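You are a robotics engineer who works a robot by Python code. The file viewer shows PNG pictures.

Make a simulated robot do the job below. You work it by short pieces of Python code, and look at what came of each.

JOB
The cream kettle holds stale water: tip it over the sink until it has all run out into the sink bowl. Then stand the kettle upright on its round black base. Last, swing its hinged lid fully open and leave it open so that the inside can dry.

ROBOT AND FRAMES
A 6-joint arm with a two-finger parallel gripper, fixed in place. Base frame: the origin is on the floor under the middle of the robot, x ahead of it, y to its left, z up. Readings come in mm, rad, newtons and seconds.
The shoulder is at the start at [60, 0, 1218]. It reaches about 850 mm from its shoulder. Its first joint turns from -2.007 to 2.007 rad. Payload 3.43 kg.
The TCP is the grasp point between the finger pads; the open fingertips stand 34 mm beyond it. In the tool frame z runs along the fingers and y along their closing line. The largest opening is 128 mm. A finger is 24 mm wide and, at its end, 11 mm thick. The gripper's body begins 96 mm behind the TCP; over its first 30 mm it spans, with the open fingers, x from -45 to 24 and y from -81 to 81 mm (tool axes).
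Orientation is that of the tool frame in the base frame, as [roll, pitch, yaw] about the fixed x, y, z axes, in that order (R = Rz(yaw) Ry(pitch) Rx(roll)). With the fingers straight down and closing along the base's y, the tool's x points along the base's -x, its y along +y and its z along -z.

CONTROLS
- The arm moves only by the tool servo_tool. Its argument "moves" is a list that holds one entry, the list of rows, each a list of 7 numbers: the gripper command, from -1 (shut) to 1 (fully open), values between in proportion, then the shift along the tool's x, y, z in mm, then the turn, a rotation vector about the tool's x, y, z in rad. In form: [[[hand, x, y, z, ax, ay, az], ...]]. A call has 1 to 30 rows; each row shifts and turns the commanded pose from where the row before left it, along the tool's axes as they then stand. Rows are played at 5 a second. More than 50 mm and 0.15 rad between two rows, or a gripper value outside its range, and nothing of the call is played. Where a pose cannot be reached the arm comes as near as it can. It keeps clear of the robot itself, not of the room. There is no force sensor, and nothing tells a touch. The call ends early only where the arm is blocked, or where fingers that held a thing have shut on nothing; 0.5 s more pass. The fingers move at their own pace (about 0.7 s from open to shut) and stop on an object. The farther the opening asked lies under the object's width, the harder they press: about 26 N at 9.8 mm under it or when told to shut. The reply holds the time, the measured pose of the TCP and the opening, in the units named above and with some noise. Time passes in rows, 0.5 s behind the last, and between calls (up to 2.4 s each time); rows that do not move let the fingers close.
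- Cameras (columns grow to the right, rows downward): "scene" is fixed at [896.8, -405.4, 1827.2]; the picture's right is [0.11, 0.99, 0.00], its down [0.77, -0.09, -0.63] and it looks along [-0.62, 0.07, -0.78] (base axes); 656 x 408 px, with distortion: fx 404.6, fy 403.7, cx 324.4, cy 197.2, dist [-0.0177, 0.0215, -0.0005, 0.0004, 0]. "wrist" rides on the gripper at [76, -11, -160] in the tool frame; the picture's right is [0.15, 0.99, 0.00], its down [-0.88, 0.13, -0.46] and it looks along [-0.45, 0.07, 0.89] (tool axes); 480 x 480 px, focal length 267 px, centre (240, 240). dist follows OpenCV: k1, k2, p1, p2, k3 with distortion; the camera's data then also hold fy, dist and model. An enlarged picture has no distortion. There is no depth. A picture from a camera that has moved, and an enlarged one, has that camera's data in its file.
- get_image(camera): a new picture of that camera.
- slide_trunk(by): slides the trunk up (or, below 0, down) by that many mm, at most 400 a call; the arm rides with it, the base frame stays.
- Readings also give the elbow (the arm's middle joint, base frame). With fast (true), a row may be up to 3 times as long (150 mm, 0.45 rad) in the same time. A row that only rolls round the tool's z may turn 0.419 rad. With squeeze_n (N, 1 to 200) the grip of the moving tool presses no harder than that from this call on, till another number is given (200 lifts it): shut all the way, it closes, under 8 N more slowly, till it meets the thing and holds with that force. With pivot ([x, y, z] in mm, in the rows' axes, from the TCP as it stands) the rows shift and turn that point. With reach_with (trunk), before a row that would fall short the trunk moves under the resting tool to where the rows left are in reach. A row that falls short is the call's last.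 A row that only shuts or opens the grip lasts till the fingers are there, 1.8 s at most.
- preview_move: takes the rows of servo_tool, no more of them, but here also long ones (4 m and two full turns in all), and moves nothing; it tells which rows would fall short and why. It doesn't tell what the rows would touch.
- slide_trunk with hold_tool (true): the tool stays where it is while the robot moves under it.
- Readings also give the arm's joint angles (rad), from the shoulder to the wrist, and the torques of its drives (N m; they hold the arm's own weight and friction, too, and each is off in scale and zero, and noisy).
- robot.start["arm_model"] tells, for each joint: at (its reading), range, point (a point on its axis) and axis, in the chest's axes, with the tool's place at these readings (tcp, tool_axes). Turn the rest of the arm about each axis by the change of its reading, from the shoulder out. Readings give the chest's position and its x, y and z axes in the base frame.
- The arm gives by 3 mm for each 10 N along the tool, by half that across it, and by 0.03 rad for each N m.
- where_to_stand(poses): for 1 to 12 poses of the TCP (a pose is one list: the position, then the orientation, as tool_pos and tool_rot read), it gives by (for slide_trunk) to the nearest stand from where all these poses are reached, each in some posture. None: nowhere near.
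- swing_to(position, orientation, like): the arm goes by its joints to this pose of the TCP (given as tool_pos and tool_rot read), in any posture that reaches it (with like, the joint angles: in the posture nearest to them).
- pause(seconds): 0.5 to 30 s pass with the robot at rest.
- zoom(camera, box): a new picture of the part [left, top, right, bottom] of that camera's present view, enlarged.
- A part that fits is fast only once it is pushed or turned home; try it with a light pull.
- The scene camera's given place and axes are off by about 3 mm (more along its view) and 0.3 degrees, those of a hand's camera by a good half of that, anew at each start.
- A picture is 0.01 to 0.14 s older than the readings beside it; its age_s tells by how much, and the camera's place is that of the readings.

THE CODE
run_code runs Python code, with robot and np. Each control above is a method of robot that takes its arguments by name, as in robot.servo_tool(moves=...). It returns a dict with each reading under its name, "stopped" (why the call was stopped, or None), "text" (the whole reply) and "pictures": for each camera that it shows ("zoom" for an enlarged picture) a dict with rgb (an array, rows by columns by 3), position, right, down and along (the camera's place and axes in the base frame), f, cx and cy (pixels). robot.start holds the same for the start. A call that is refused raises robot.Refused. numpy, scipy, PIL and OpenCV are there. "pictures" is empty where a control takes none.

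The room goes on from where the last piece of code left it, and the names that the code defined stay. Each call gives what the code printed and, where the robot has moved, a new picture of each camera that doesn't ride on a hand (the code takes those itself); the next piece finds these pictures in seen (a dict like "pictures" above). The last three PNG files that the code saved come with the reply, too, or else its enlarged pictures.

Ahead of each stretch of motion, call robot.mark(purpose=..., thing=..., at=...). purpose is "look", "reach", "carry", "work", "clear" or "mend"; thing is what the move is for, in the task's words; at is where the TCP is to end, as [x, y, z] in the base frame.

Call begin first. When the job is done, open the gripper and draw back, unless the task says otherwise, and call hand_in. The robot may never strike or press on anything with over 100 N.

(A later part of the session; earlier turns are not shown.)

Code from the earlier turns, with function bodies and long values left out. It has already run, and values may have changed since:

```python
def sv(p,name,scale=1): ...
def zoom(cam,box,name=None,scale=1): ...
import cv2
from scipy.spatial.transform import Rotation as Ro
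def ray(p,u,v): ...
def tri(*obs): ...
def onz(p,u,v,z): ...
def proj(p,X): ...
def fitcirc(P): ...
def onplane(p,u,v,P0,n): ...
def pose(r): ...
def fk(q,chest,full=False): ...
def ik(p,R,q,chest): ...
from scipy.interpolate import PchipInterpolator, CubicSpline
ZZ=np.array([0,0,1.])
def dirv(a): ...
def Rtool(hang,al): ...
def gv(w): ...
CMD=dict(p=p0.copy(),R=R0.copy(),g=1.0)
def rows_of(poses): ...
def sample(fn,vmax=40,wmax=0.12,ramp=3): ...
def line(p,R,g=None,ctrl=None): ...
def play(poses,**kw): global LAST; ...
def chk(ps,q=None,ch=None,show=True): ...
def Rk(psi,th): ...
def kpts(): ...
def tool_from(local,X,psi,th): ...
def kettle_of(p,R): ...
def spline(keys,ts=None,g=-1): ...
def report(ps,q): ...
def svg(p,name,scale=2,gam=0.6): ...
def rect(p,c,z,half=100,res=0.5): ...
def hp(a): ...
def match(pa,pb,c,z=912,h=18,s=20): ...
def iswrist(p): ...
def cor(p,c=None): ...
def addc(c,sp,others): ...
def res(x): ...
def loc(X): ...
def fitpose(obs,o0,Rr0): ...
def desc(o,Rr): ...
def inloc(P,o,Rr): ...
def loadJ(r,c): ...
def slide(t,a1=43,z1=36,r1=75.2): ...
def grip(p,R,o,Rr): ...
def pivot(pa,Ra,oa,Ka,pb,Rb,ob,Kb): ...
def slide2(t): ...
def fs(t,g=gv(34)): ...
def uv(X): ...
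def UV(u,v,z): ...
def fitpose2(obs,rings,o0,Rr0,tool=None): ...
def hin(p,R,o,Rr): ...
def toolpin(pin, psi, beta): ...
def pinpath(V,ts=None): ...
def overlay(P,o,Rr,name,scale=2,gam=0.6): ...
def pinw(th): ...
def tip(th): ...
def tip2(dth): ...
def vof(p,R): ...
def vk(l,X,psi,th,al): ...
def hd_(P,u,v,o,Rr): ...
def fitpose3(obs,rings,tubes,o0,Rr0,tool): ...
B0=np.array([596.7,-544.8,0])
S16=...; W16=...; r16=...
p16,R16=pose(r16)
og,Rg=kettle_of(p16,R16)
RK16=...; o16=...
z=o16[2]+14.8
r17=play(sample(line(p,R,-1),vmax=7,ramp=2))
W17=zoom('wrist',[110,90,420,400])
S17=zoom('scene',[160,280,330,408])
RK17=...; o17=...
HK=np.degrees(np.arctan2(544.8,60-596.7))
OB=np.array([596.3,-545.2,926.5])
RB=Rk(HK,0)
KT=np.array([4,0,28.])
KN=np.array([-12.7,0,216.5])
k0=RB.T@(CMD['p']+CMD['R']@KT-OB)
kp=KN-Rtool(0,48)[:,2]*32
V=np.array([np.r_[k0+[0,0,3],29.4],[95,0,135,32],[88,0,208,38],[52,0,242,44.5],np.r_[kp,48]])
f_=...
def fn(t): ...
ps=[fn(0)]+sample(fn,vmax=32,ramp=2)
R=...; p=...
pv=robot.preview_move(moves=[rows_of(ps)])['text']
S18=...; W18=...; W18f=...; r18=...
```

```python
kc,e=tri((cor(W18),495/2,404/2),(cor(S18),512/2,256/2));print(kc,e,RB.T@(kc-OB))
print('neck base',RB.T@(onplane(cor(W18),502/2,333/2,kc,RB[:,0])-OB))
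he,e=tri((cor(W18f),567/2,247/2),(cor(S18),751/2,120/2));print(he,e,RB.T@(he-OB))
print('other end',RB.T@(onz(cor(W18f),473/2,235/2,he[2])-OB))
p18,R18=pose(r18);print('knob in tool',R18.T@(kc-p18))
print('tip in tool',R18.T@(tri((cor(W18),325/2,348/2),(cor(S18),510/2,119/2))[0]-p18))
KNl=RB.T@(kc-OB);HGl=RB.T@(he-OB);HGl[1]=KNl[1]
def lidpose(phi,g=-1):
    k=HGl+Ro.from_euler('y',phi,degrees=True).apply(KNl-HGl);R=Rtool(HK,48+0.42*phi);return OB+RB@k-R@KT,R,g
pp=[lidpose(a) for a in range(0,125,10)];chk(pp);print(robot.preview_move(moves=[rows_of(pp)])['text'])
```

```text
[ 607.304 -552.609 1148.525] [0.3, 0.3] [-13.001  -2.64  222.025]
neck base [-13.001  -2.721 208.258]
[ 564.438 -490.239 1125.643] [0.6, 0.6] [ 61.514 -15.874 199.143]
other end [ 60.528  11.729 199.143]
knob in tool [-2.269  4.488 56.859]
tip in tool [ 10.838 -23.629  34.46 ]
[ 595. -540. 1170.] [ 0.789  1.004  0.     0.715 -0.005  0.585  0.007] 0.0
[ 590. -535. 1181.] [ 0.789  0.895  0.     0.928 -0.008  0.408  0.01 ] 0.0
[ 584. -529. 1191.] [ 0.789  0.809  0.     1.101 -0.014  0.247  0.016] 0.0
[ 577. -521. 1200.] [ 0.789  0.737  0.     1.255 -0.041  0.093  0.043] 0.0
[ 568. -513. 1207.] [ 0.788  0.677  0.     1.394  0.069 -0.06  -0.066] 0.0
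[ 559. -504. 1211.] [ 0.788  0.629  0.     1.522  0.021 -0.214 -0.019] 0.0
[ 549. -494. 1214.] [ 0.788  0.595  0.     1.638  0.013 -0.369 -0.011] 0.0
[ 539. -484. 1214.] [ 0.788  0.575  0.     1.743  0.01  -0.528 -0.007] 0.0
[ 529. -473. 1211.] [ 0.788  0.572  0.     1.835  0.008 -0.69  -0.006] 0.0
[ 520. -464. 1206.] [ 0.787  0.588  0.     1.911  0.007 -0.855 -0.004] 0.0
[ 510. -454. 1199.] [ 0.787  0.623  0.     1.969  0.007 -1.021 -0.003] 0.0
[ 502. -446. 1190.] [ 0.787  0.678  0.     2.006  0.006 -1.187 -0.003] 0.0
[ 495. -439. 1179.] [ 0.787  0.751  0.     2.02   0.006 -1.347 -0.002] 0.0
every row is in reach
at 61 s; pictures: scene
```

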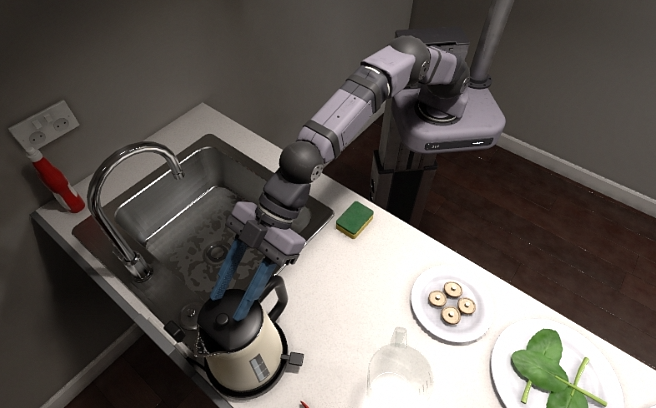

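```python
bias=R18@[0.9,-1.2,-0.5];KNl=RB.T@(kc+bias-OB);HGl=RB.T@(he+bias-OB);HGl[1]=KNl[1];HGl[0]-=0.4;KT=np.array([3,0,27.])
p,R,_=lidpose(0)
robot.mark(purpose='reach',thing='hinged lid',at=[float(x) for x in p.round(1)])
r19=play(sample(line(p,R,gv(40)),vmax=12,ramp=2)+[(p,R,gv(40)),(p,R,-1)],squeeze_n=12)
W19=zoom('wrist',[140,120,340,320]);svg(W19,'c.png',gam=0.5)
if 19<r19['gripper_width']<27:
    ps=sample(lambda t:lidpose(86*t),vmax=9,wmax=0.06,ramp=2)
    robot.mark(purpose='work',thing='hinged lid',at=[float(x) for x in lidpose(105)[0].round(1)])
    r20=play(ps)
    W20=zoom('wrist',[100,40,400,340]);svg(W20,'b.png',gam=0.5);S20=zoom('scene',[160,240,330,408]);svg(S20,'a.png',gam=0.5)
```

```text
t 63.9 pos [ 593.5 -541.3 1167.6] err [ 0.408 -1.41  -0.893] roterr(tool) [ 0.136  0.273 -0.012] w 23.2 
 q [0.792, 1.0, 0.0, 0.723, 0.0, 0.586, 0.0] tau [0.91, -17.65, -0.5, -6.62, -0.24, -1.17, -0.01] chest [-0.4, 1.0, 1218.4]
None 2.40 times; it has an f, cx and cy of its own (480, 480, 3) 641.6 240.0 288.0
t 67.4 pos [ 522.  -468.2 1207.7] err [-0.728  0.265  1.104] roterr(tool) [-0.038 -0.162 -0.036] w 23.2 
 q [0.792, 0.579, 0.0, 1.888, 0.003, -0.796, -0.003] tau [-0.88, -12.03, -0.55, -4.9, -0.07, -0.89, 0.01] chest [-0.7, 0.7, 1218.5]
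None 1.60 times; it has an f, cx and cy of its own (480, 480, 3) 427.8 224.0 320.0
None 2.43 times; it has an f, cx and cy of its own (412, 656, 3) 983.0 521.8 -104.3
at 67 s; pictures: scene, c.png, b.png, a.png
```

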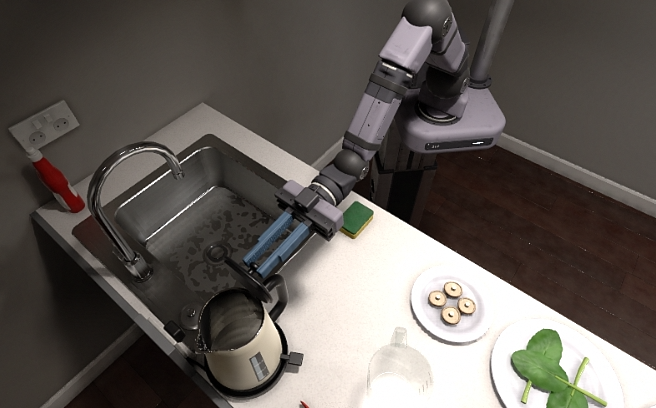

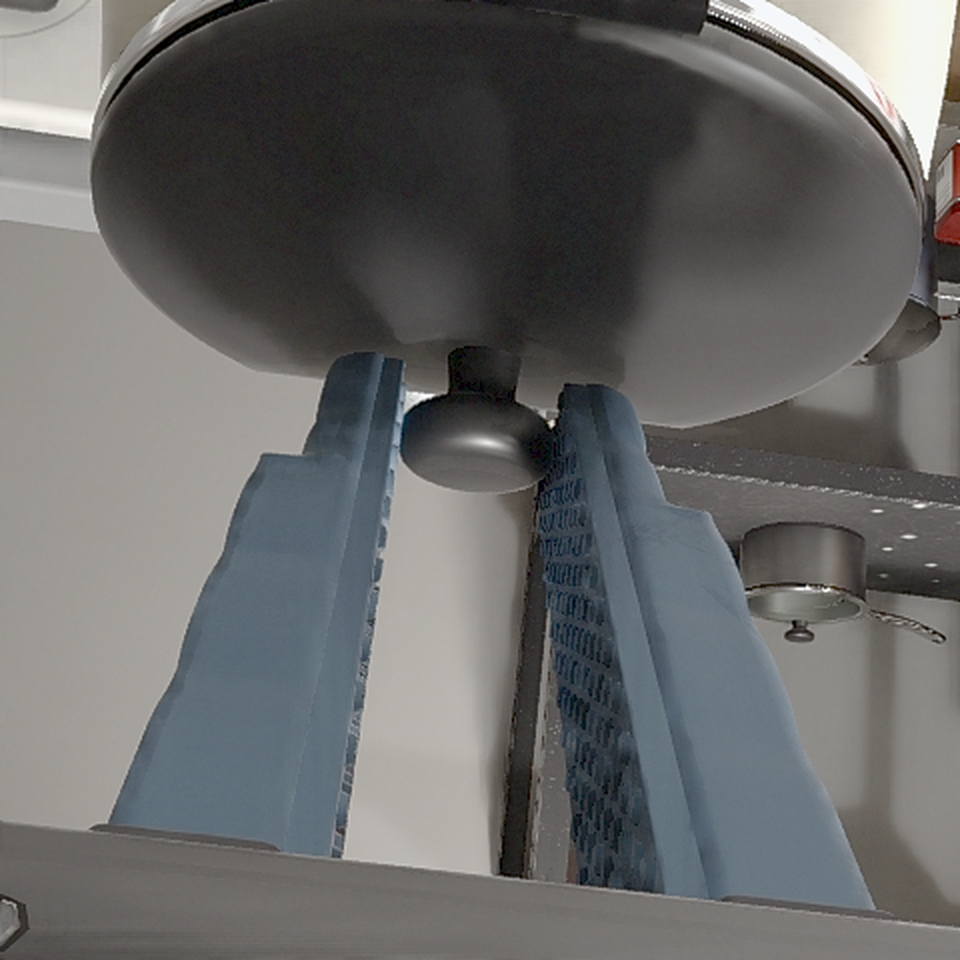

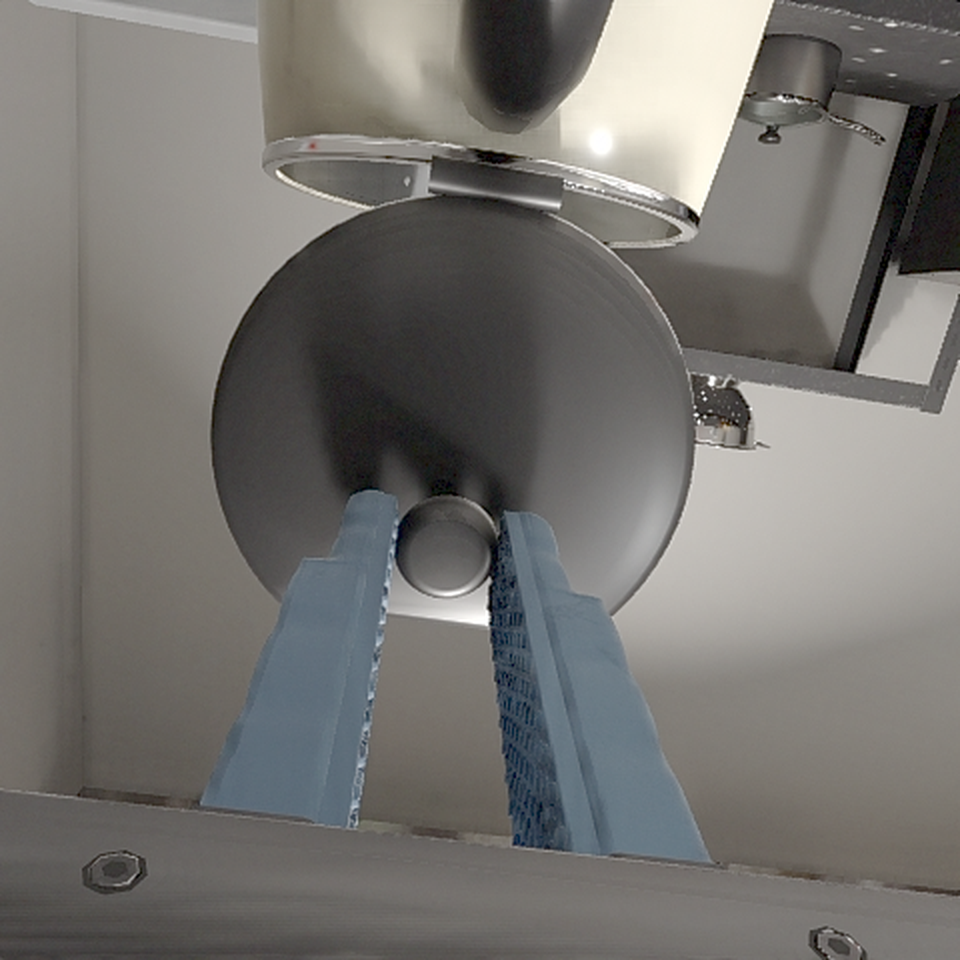

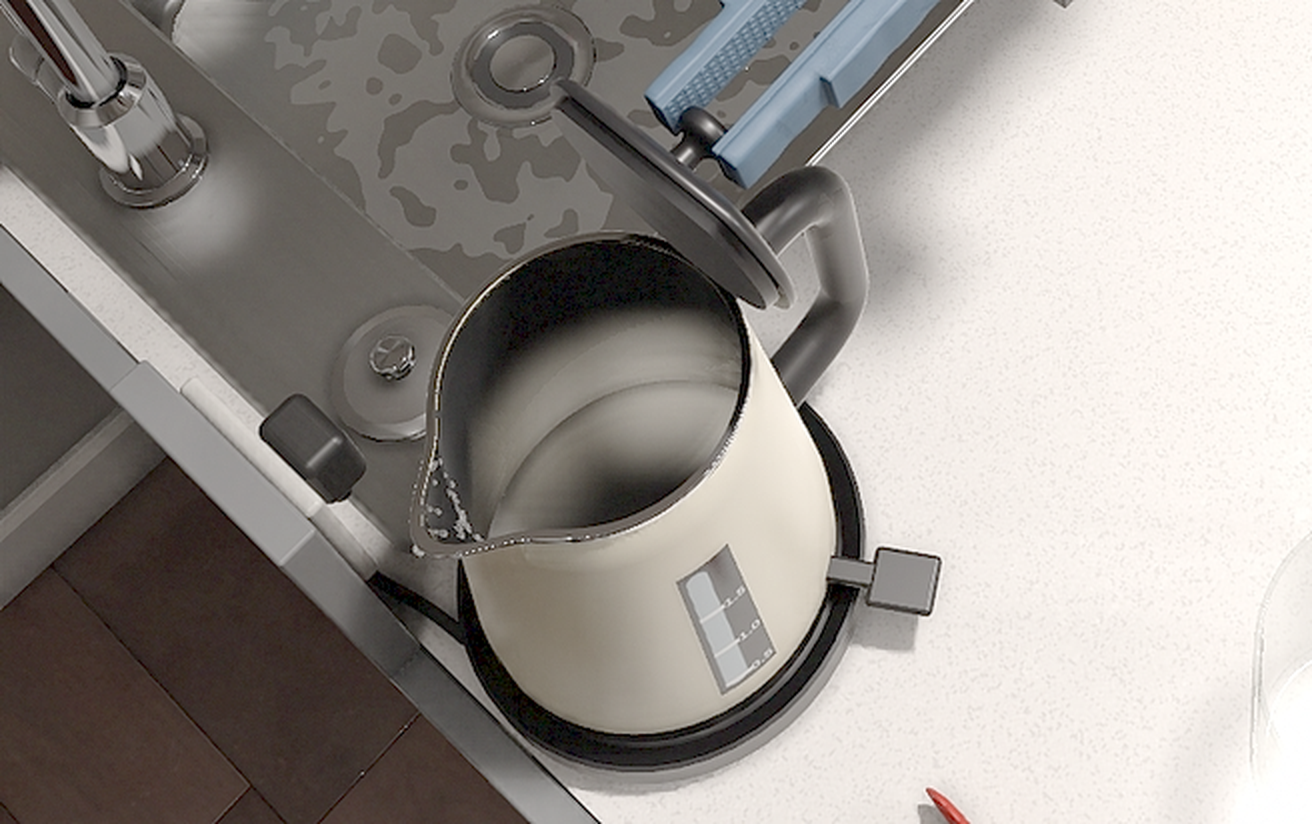

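```python
def qz(cam,box): return robot.zoom(camera=cam,box=box)['pictures']['zoom']
def shift(A,B,box,s=25):
    x0,y0,x1,y1=box;a=cv2.cvtColor(A['rgb'],cv2.COLOR_RGB2GRAY);b=cv2.cvtColor(B['rgb'],cv2.COLOR_RGB2GRAY)
    m=cv2.matchTemplate(b[y0-s:y1+s,x0-s:x1+s],a[y0:y1,x0:x1],cv2.TM_CCOEFF_NORMED);m=cv2.resize(m,None,fx=10,fy=10,interpolation=cv2.INTER_CUBIC);i,j=np.unravel_index(m.argmax(),m.shape)
    return np.array([(j+.5)/10-.5-s,(i+.5)/10-.5-s]),round(float(m.max()),2)
def kmove(): return shift(S18,qz('scene',[160,280,330,408]),(166,195,235,250))
print(kmove())
phi=86
for tgt in (100,105,110,115,120):
    a0=phi;ps=sample(lambda t:lidpose(a0+(tgt-a0)*t),vmax=6,wmax=0.04,ramp=1);r21=play(ps);phi=tgt
    km=kmove();W21=qz('wrist',[100,40,400,340]);ks=shift(W20,W21,(205,245,242,302),s=12);print(tgt,'kettle px',km,'knob px',ks)
    if np.linalg.norm(km[0])>1.5 or np.linalg.norm(ks[0])>3 or r21['gripper_width']<21 or r21['stopped']: break
svg(W21,'b.png',gam=0.5);S21=zoom('scene',[160,240,330,408]);svg(S21,'a.png',gam=0.5)
```

```text
(array([  1.85, -10.85]), 0.5)
t 68.8 pos [ 509.4 -456.  1202.4] err [-0.557 -0.499  5.069] roterr(tool) [ 0.064 -1.019 -0.026] w 23.2 
 q [0.792, 0.621, 0.0, 1.97, 0.002, -1.035, -0.002] tau [-0.66, -7.11, -0.5, -0.58, -0.1, 1.23, 0.05] chest [-0.2, 1.3, 1217.1]
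100 kettle px (array([ -1.75, -25.35]), 0.18) knob px (array([0.05, 0.25]), 0.99)
None 2.43 times; it has an f, cx and cy of its own (412, 656, 3) 983.0 521.8 -104.3
at 69 s; pictures: scene, b.png, a.png
```

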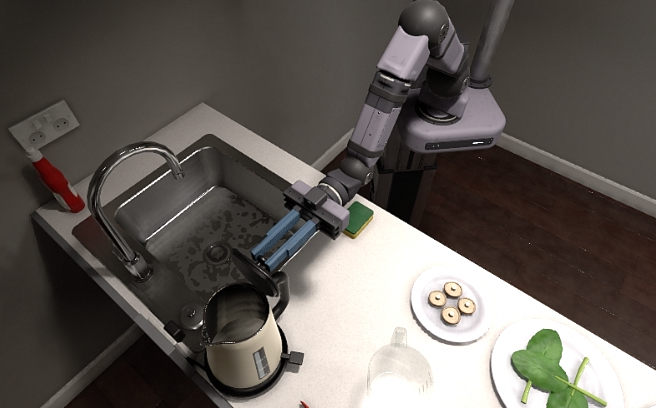

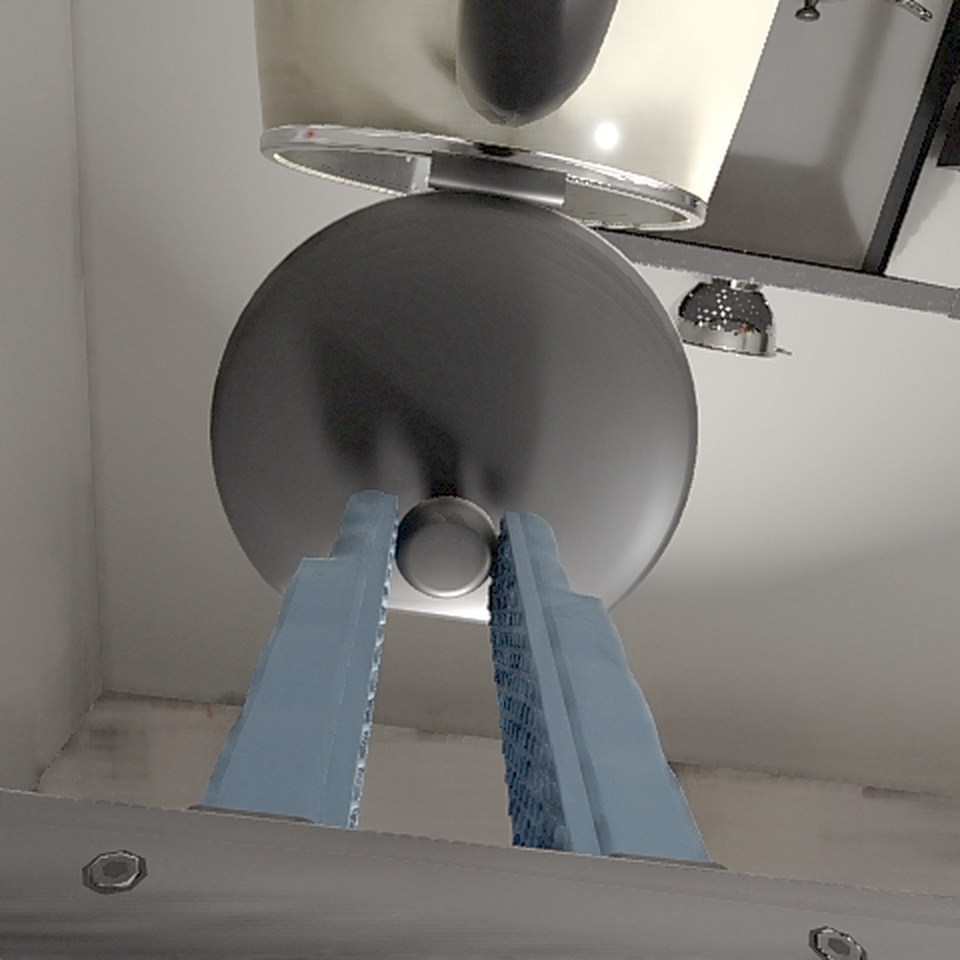

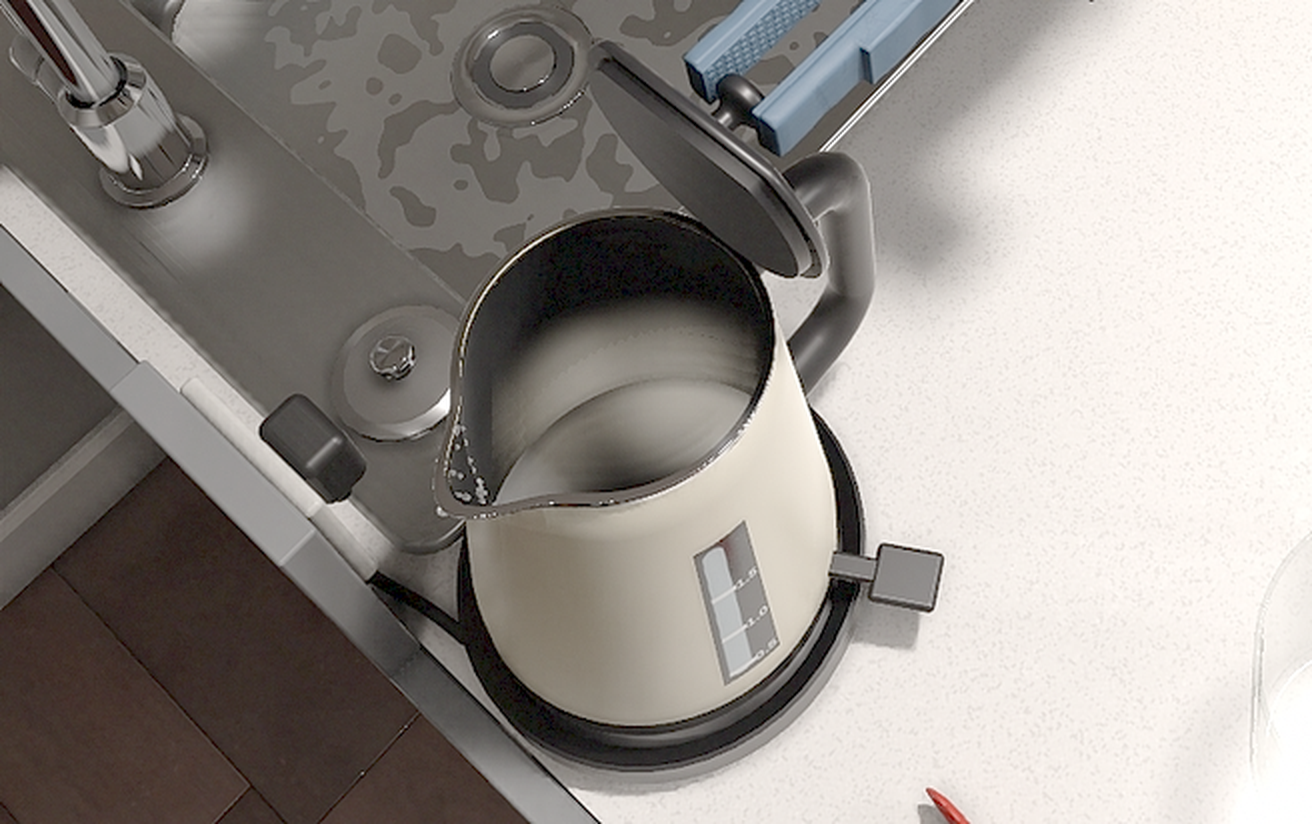

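```python
d0=RB.T@(onz(cor(S18),340/2,487/2,926.5+186)-OB);print(d0)
BE=np.array([76,0,0.])
def rock(X,a): return BE+Ro.from_euler('y',a,degrees=True).apply(X-BE)
p19,R19=pose(r19);KTa=R19.T@(OB+RB@KNl-p19);print(KTa)
for S,uvp,r,cs in [(S20,(418/2,549/2),r20,(563/2,82/2)),(S21,(443/2,511/2),r21,(601/2,39/2))]:
    A=np.arange(-1,8,0.05);er=[np.linalg.norm(proj(cor(S),OB+RB@rock(d0,a))[0]-uvp) for a in A];a=A[np.argmin(er)]
    p,R=pose(r);k=RB.T@(p+R@KTa-OB);v=k-rock(HGl,a);v0=KNl-HGl
    ang=np.degrees(np.arctan2(v[2],-v[0])-np.arctan2(v0[2],-v0[0]))
    c0=RB.T@(onz(cor(S18),351/2,279/2,926.5+197)-OB)
    B=np.arange(60,120,0.2);e2=[np.linalg.norm(proj(cor(S),OB+RB@rock(HGl+Ro.from_euler('y',b,degrees=True).apply(c0-HGl),a))[0]-cs) for b in B]
    print('rock %.2f (res %.1f px) lid to kettle %.1f radius %.1f vs %.1f; by lid corner %.1f (res %.1f)'%(a,min(er),ang-a,np.linalg.norm(v),np.linalg.norm(v0),B[np.argmin(e2)],min(e2)),'knob',k)
```

```text
[-80.584   2.012 186.   ]
[ 3.079  0.759 25.456]
rock 1.50 (res 2.8 px) lid to kettle 82.2 radius 77.9 vs 77.6; by lid corner 82.2 (res 0.3) knob [ 81.974  -1.882 275.6  ]
rock 5.40 (res 1.4 px) lid to kettle 81.2 radius 76.2 vs 77.6; by lid corner 81.8 (res 2.8) knob [ 99.022  -1.423 273.274]
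at 69 s; pictures: none, as the robot has not moved
```

```python
robot.mark(purpose='mend',thing='hinged lid',at=[float(x) for x in lidpose(81.3)[0].round(1)])
r22=play(sample(lambda t:lidpose(100+(81.3-100)*t),vmax=6,wmax=0.04,ramp=2))
print(kmove());S22=zoom('scene',[160,240,330,408]);svg(S22,'a.png',gam=0.5);S22b=qz('scene',[160,280,330,408]);svg(S22b,'b.png',gam=0.5)
print('gauge',shift(S18,S22b,(335,230,415,335)),'switch',shift(S18,S22b,(460,225,525,280)))
```

```text
t 70.5 pos [ 526.4 -472.  1207.9] err [-0.863  1.068 -0.8  ] roterr(tool) [ 0.022  0.213 -0.075] w 23.2 
 q [0.791, 0.571, 0.0, 1.852, 0.005, -0.714, -0.005] tau [-0.71, -11.96, -0.52, -4.88, 0.0, -0.93, 0.11] chest [0.3, 0.3, 1217.3]
(array([-1.75, -3.15]), 0.67)
None 2.43 times; it has an f, cx and cy of its own (412, 656, 3) 983.0 521.8 -104.3
gauge (array([-2.05, -1.35]), 0.99) switch (array([-1.65, -0.05]), 0.98)
at 70 s; pictures: scene, a.png, b.png
```

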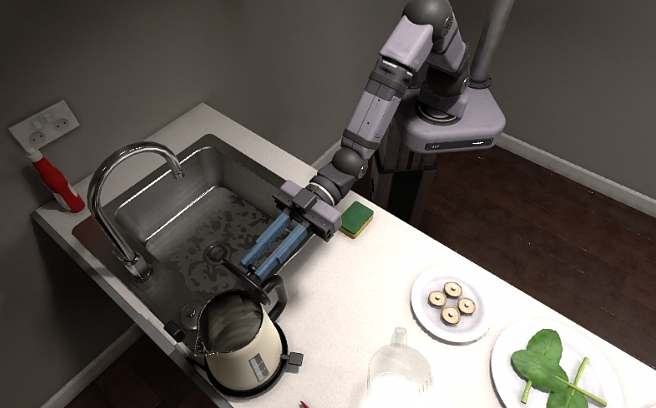

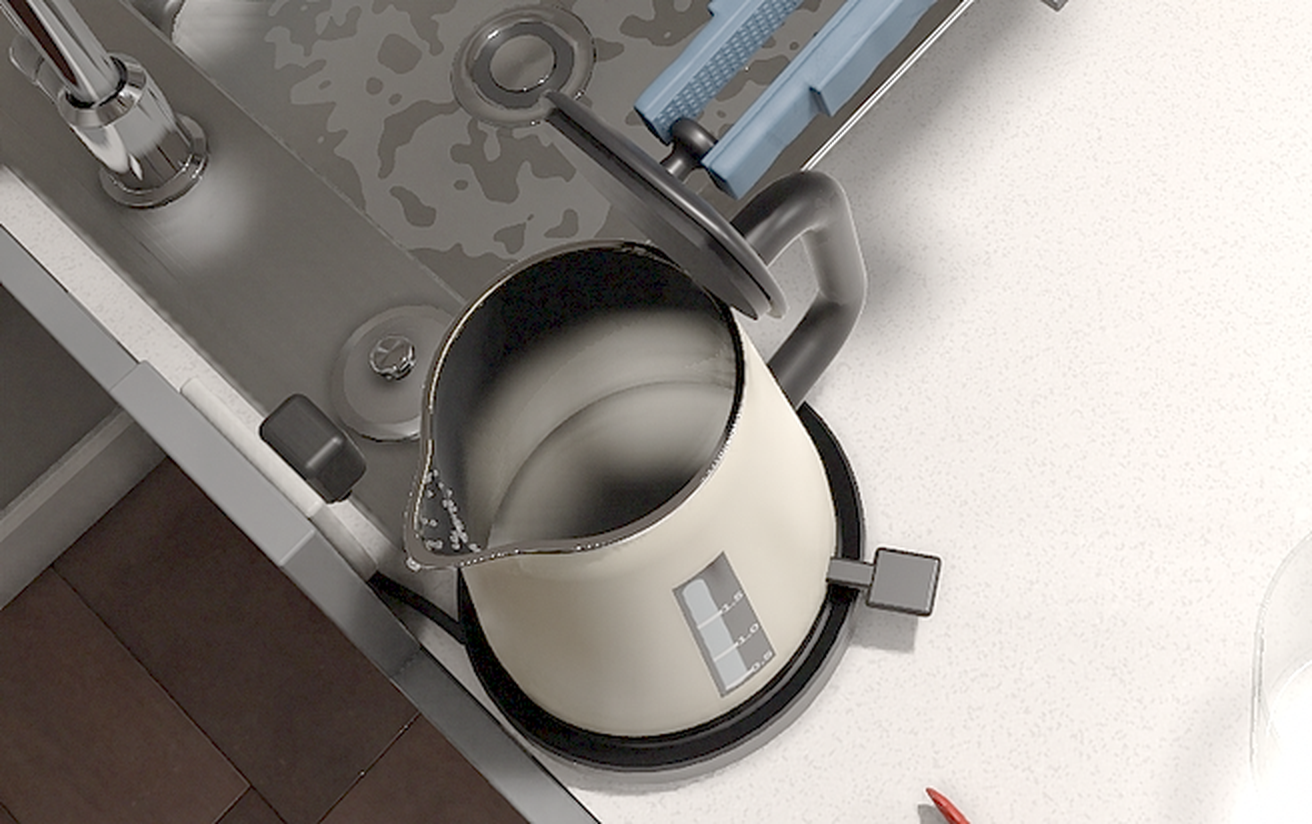

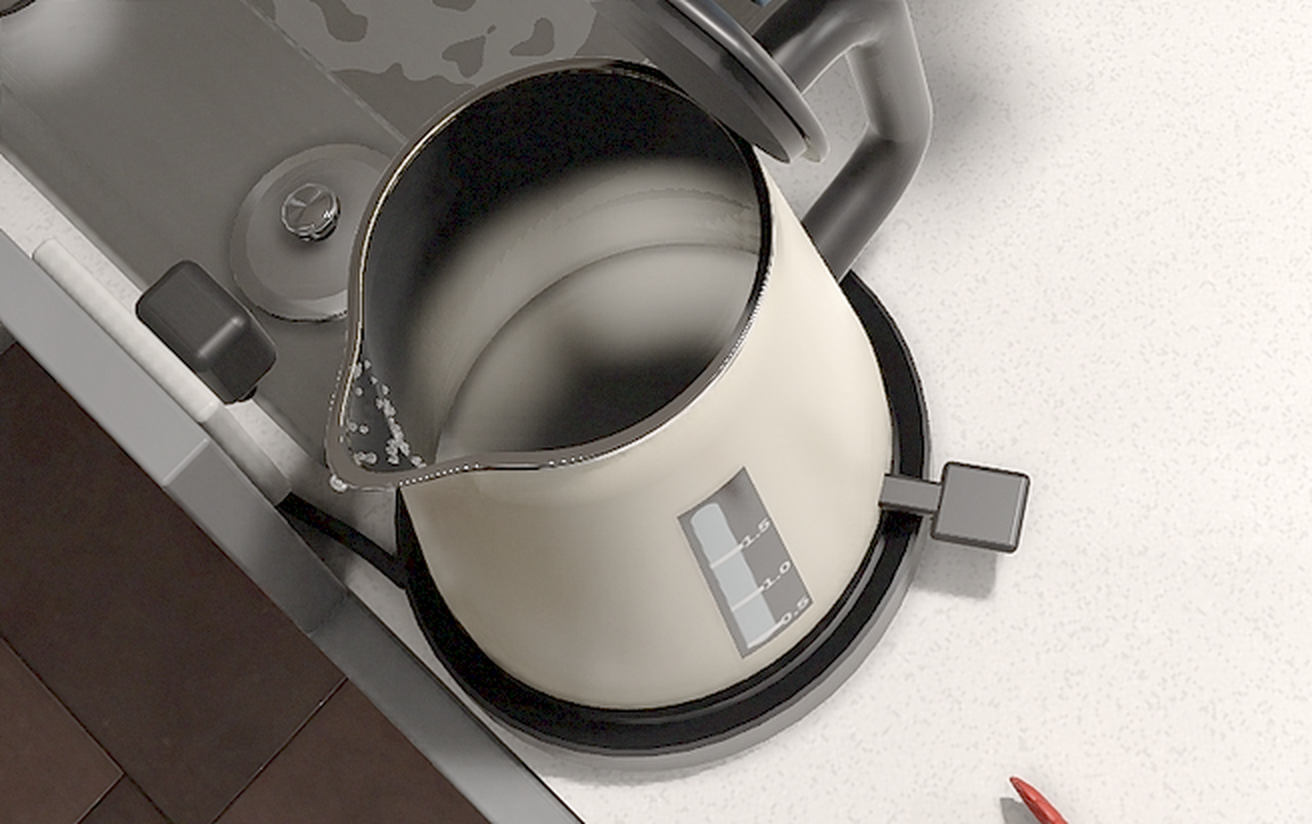

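```python
pa,Ra=CMD['p'].copy(),CMD['R'].copy();pe=pa+dirv(HK)*115+ZZ*50
robot.mark(purpose='clear',thing='hinged lid',at=[float(x) for x in pe.round(1)])
CMD['g']=gv(50)
ps=[(pa,Ra,gv(50))]+sample(line(pe,Ra,1.0),vmax=30,ramp=2)
pv=robot.preview_move(moves=[rows_of(ps)])['text'];print(pv)
if pv.startswith('every'):
    r23=play(ps,squeeze_n=200)
    S23=zoom('scene',[160,240,330,408])
    robot.pause(seconds=3)
    S24=zoom('scene',[160,240,330,408]);svg(S24,'a.png',gam=0.5)
    print('lid vs held',shift(S22,S23,(285,55,340,110)),'lid after 3 s',shift(S23,S24,(285,55,390,155)))
    S24b=qz('scene',[160,280,330,408]);print('spout',kmove(),'gauge',shift(S18,S24b,(335,230,415,335)),'switch',shift(S18,S24b,(460,225,525,280)))
    W24=robot.get_image(camera='wrist')['pictures']['wrist'];svg(W24,'b.png',gam=0.6)
    S25=zoom('scene',[230,190,450,340]);svg(S25,'c.png',gam=1)
```

```text
every row is in reach
t 72.8 pos [ 445.5 -391.1 1259.4] err [-1.057  0.044  0.7  ] roterr(tool) [ 0.08   0.27  -0.084] w 127.9 
 q [0.791, 0.155, 0.0, 2.293, 0.007, -0.737, -0.005] tau [-0.69, -8.45, -0.49, -5.47, -0.11, -1.42, 0.05] chest [0.3, 0.0, 1217.3]
None 2.43 times; it has an f, cx and cy of its own (412, 656, 3) 983.0 521.8 -104.3
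None 2.43 times; it has an f, cx and cy of its own (412, 656, 3) 983.0 521.8 -104.3
lid vs held (array([-0.85,  1.55]), 0.86) lid after 3 s (array([0.05, 0.05]), 1.0)
spout (array([-1.95, -2.25]), 0.69) gauge (array([-2.25, -0.75]), 0.99) switch (array([-1.75,  0.15]), 0.98)
None 2.73 times; it has an f, cx and cy of its own (412, 656, 3) 1104.3 285.3 19.6
at 76 s; pictures: scene, a.png, b.png, c.png
```

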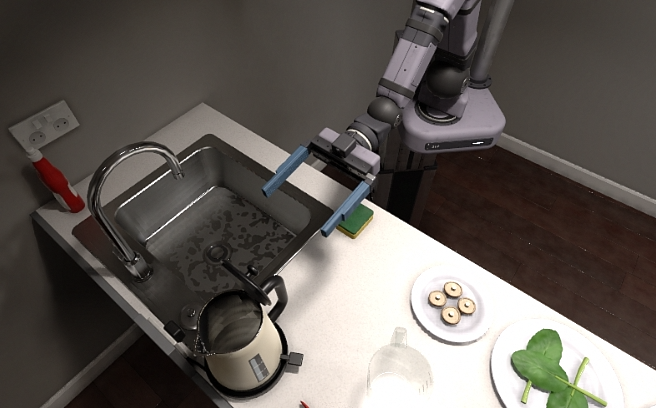

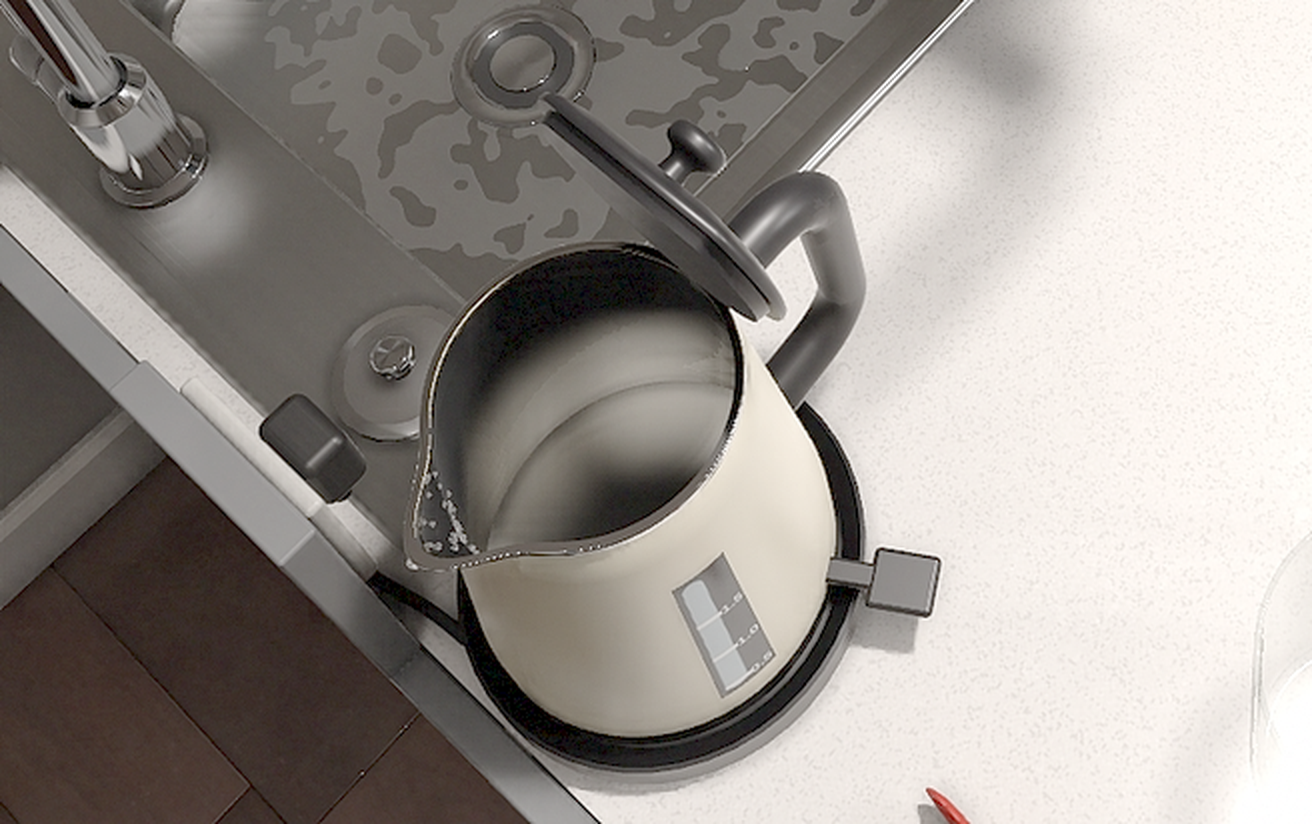

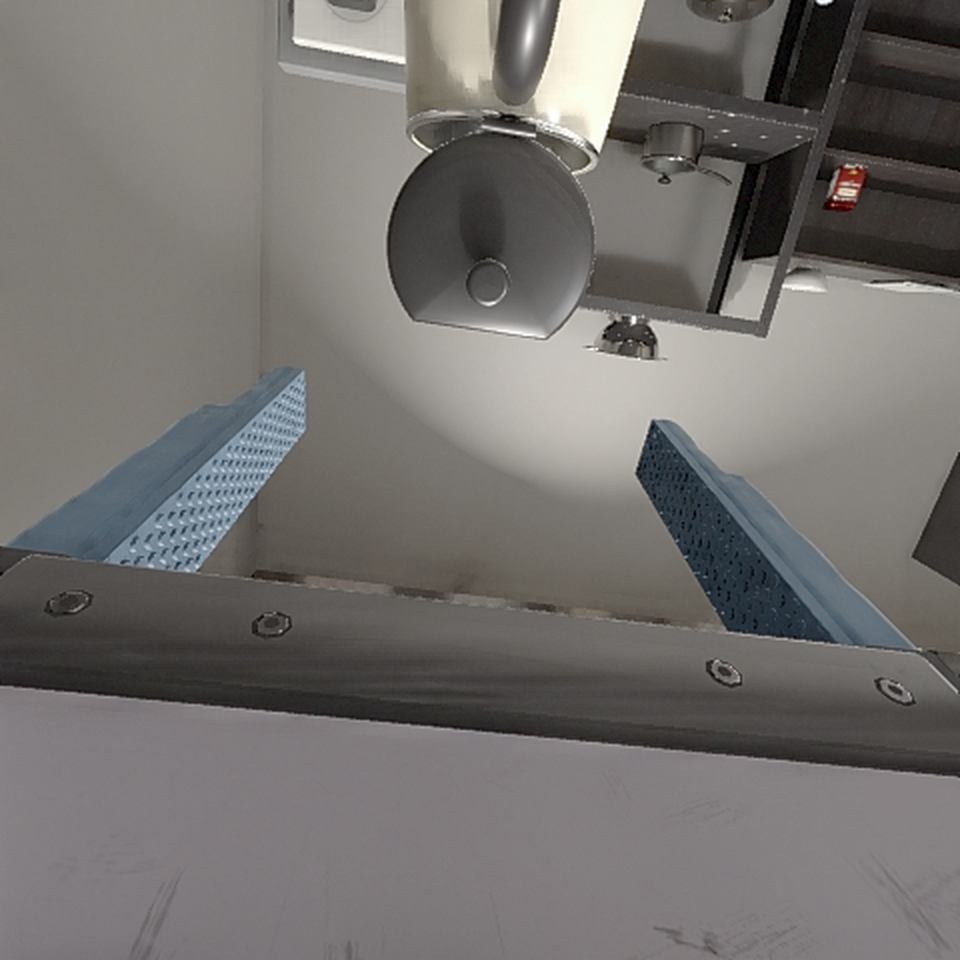

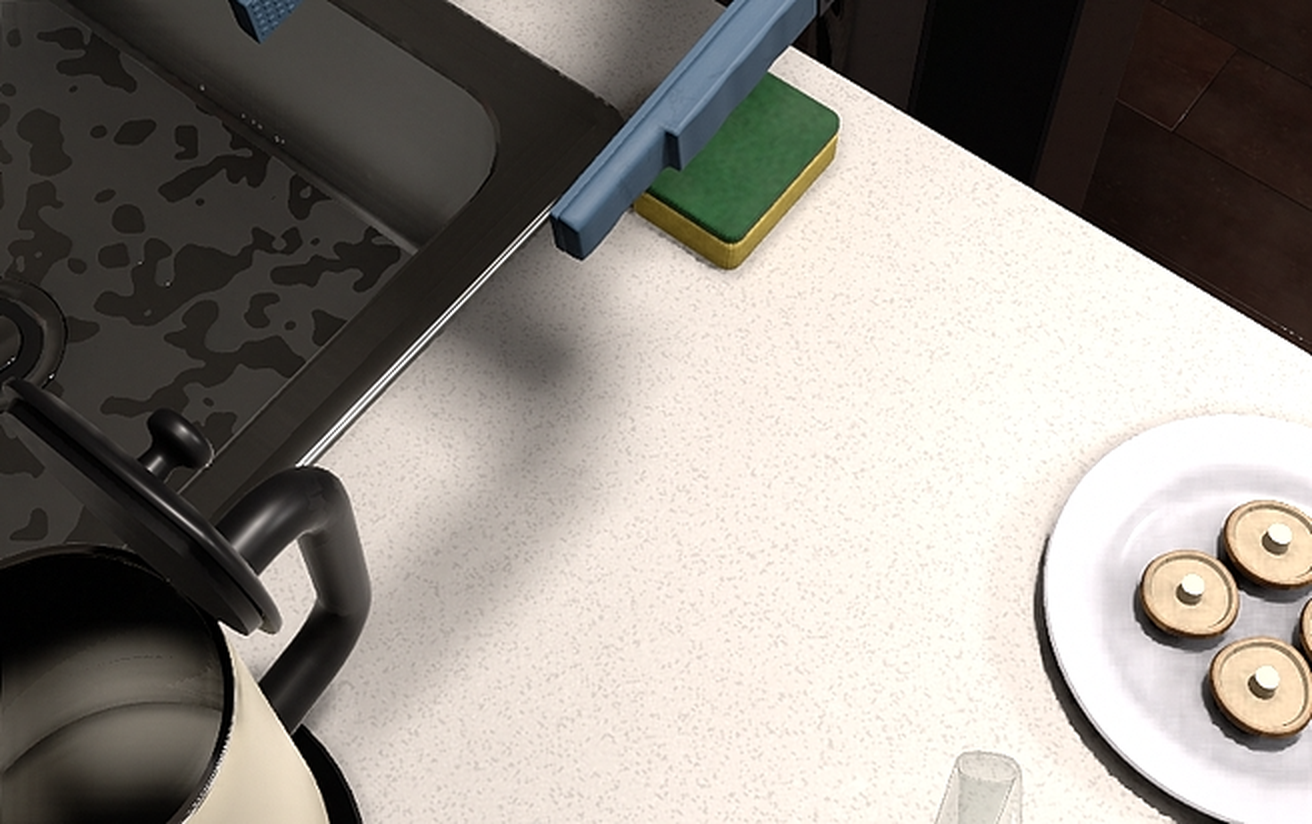

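Request:
hand_in()

```text
Handed in.
```

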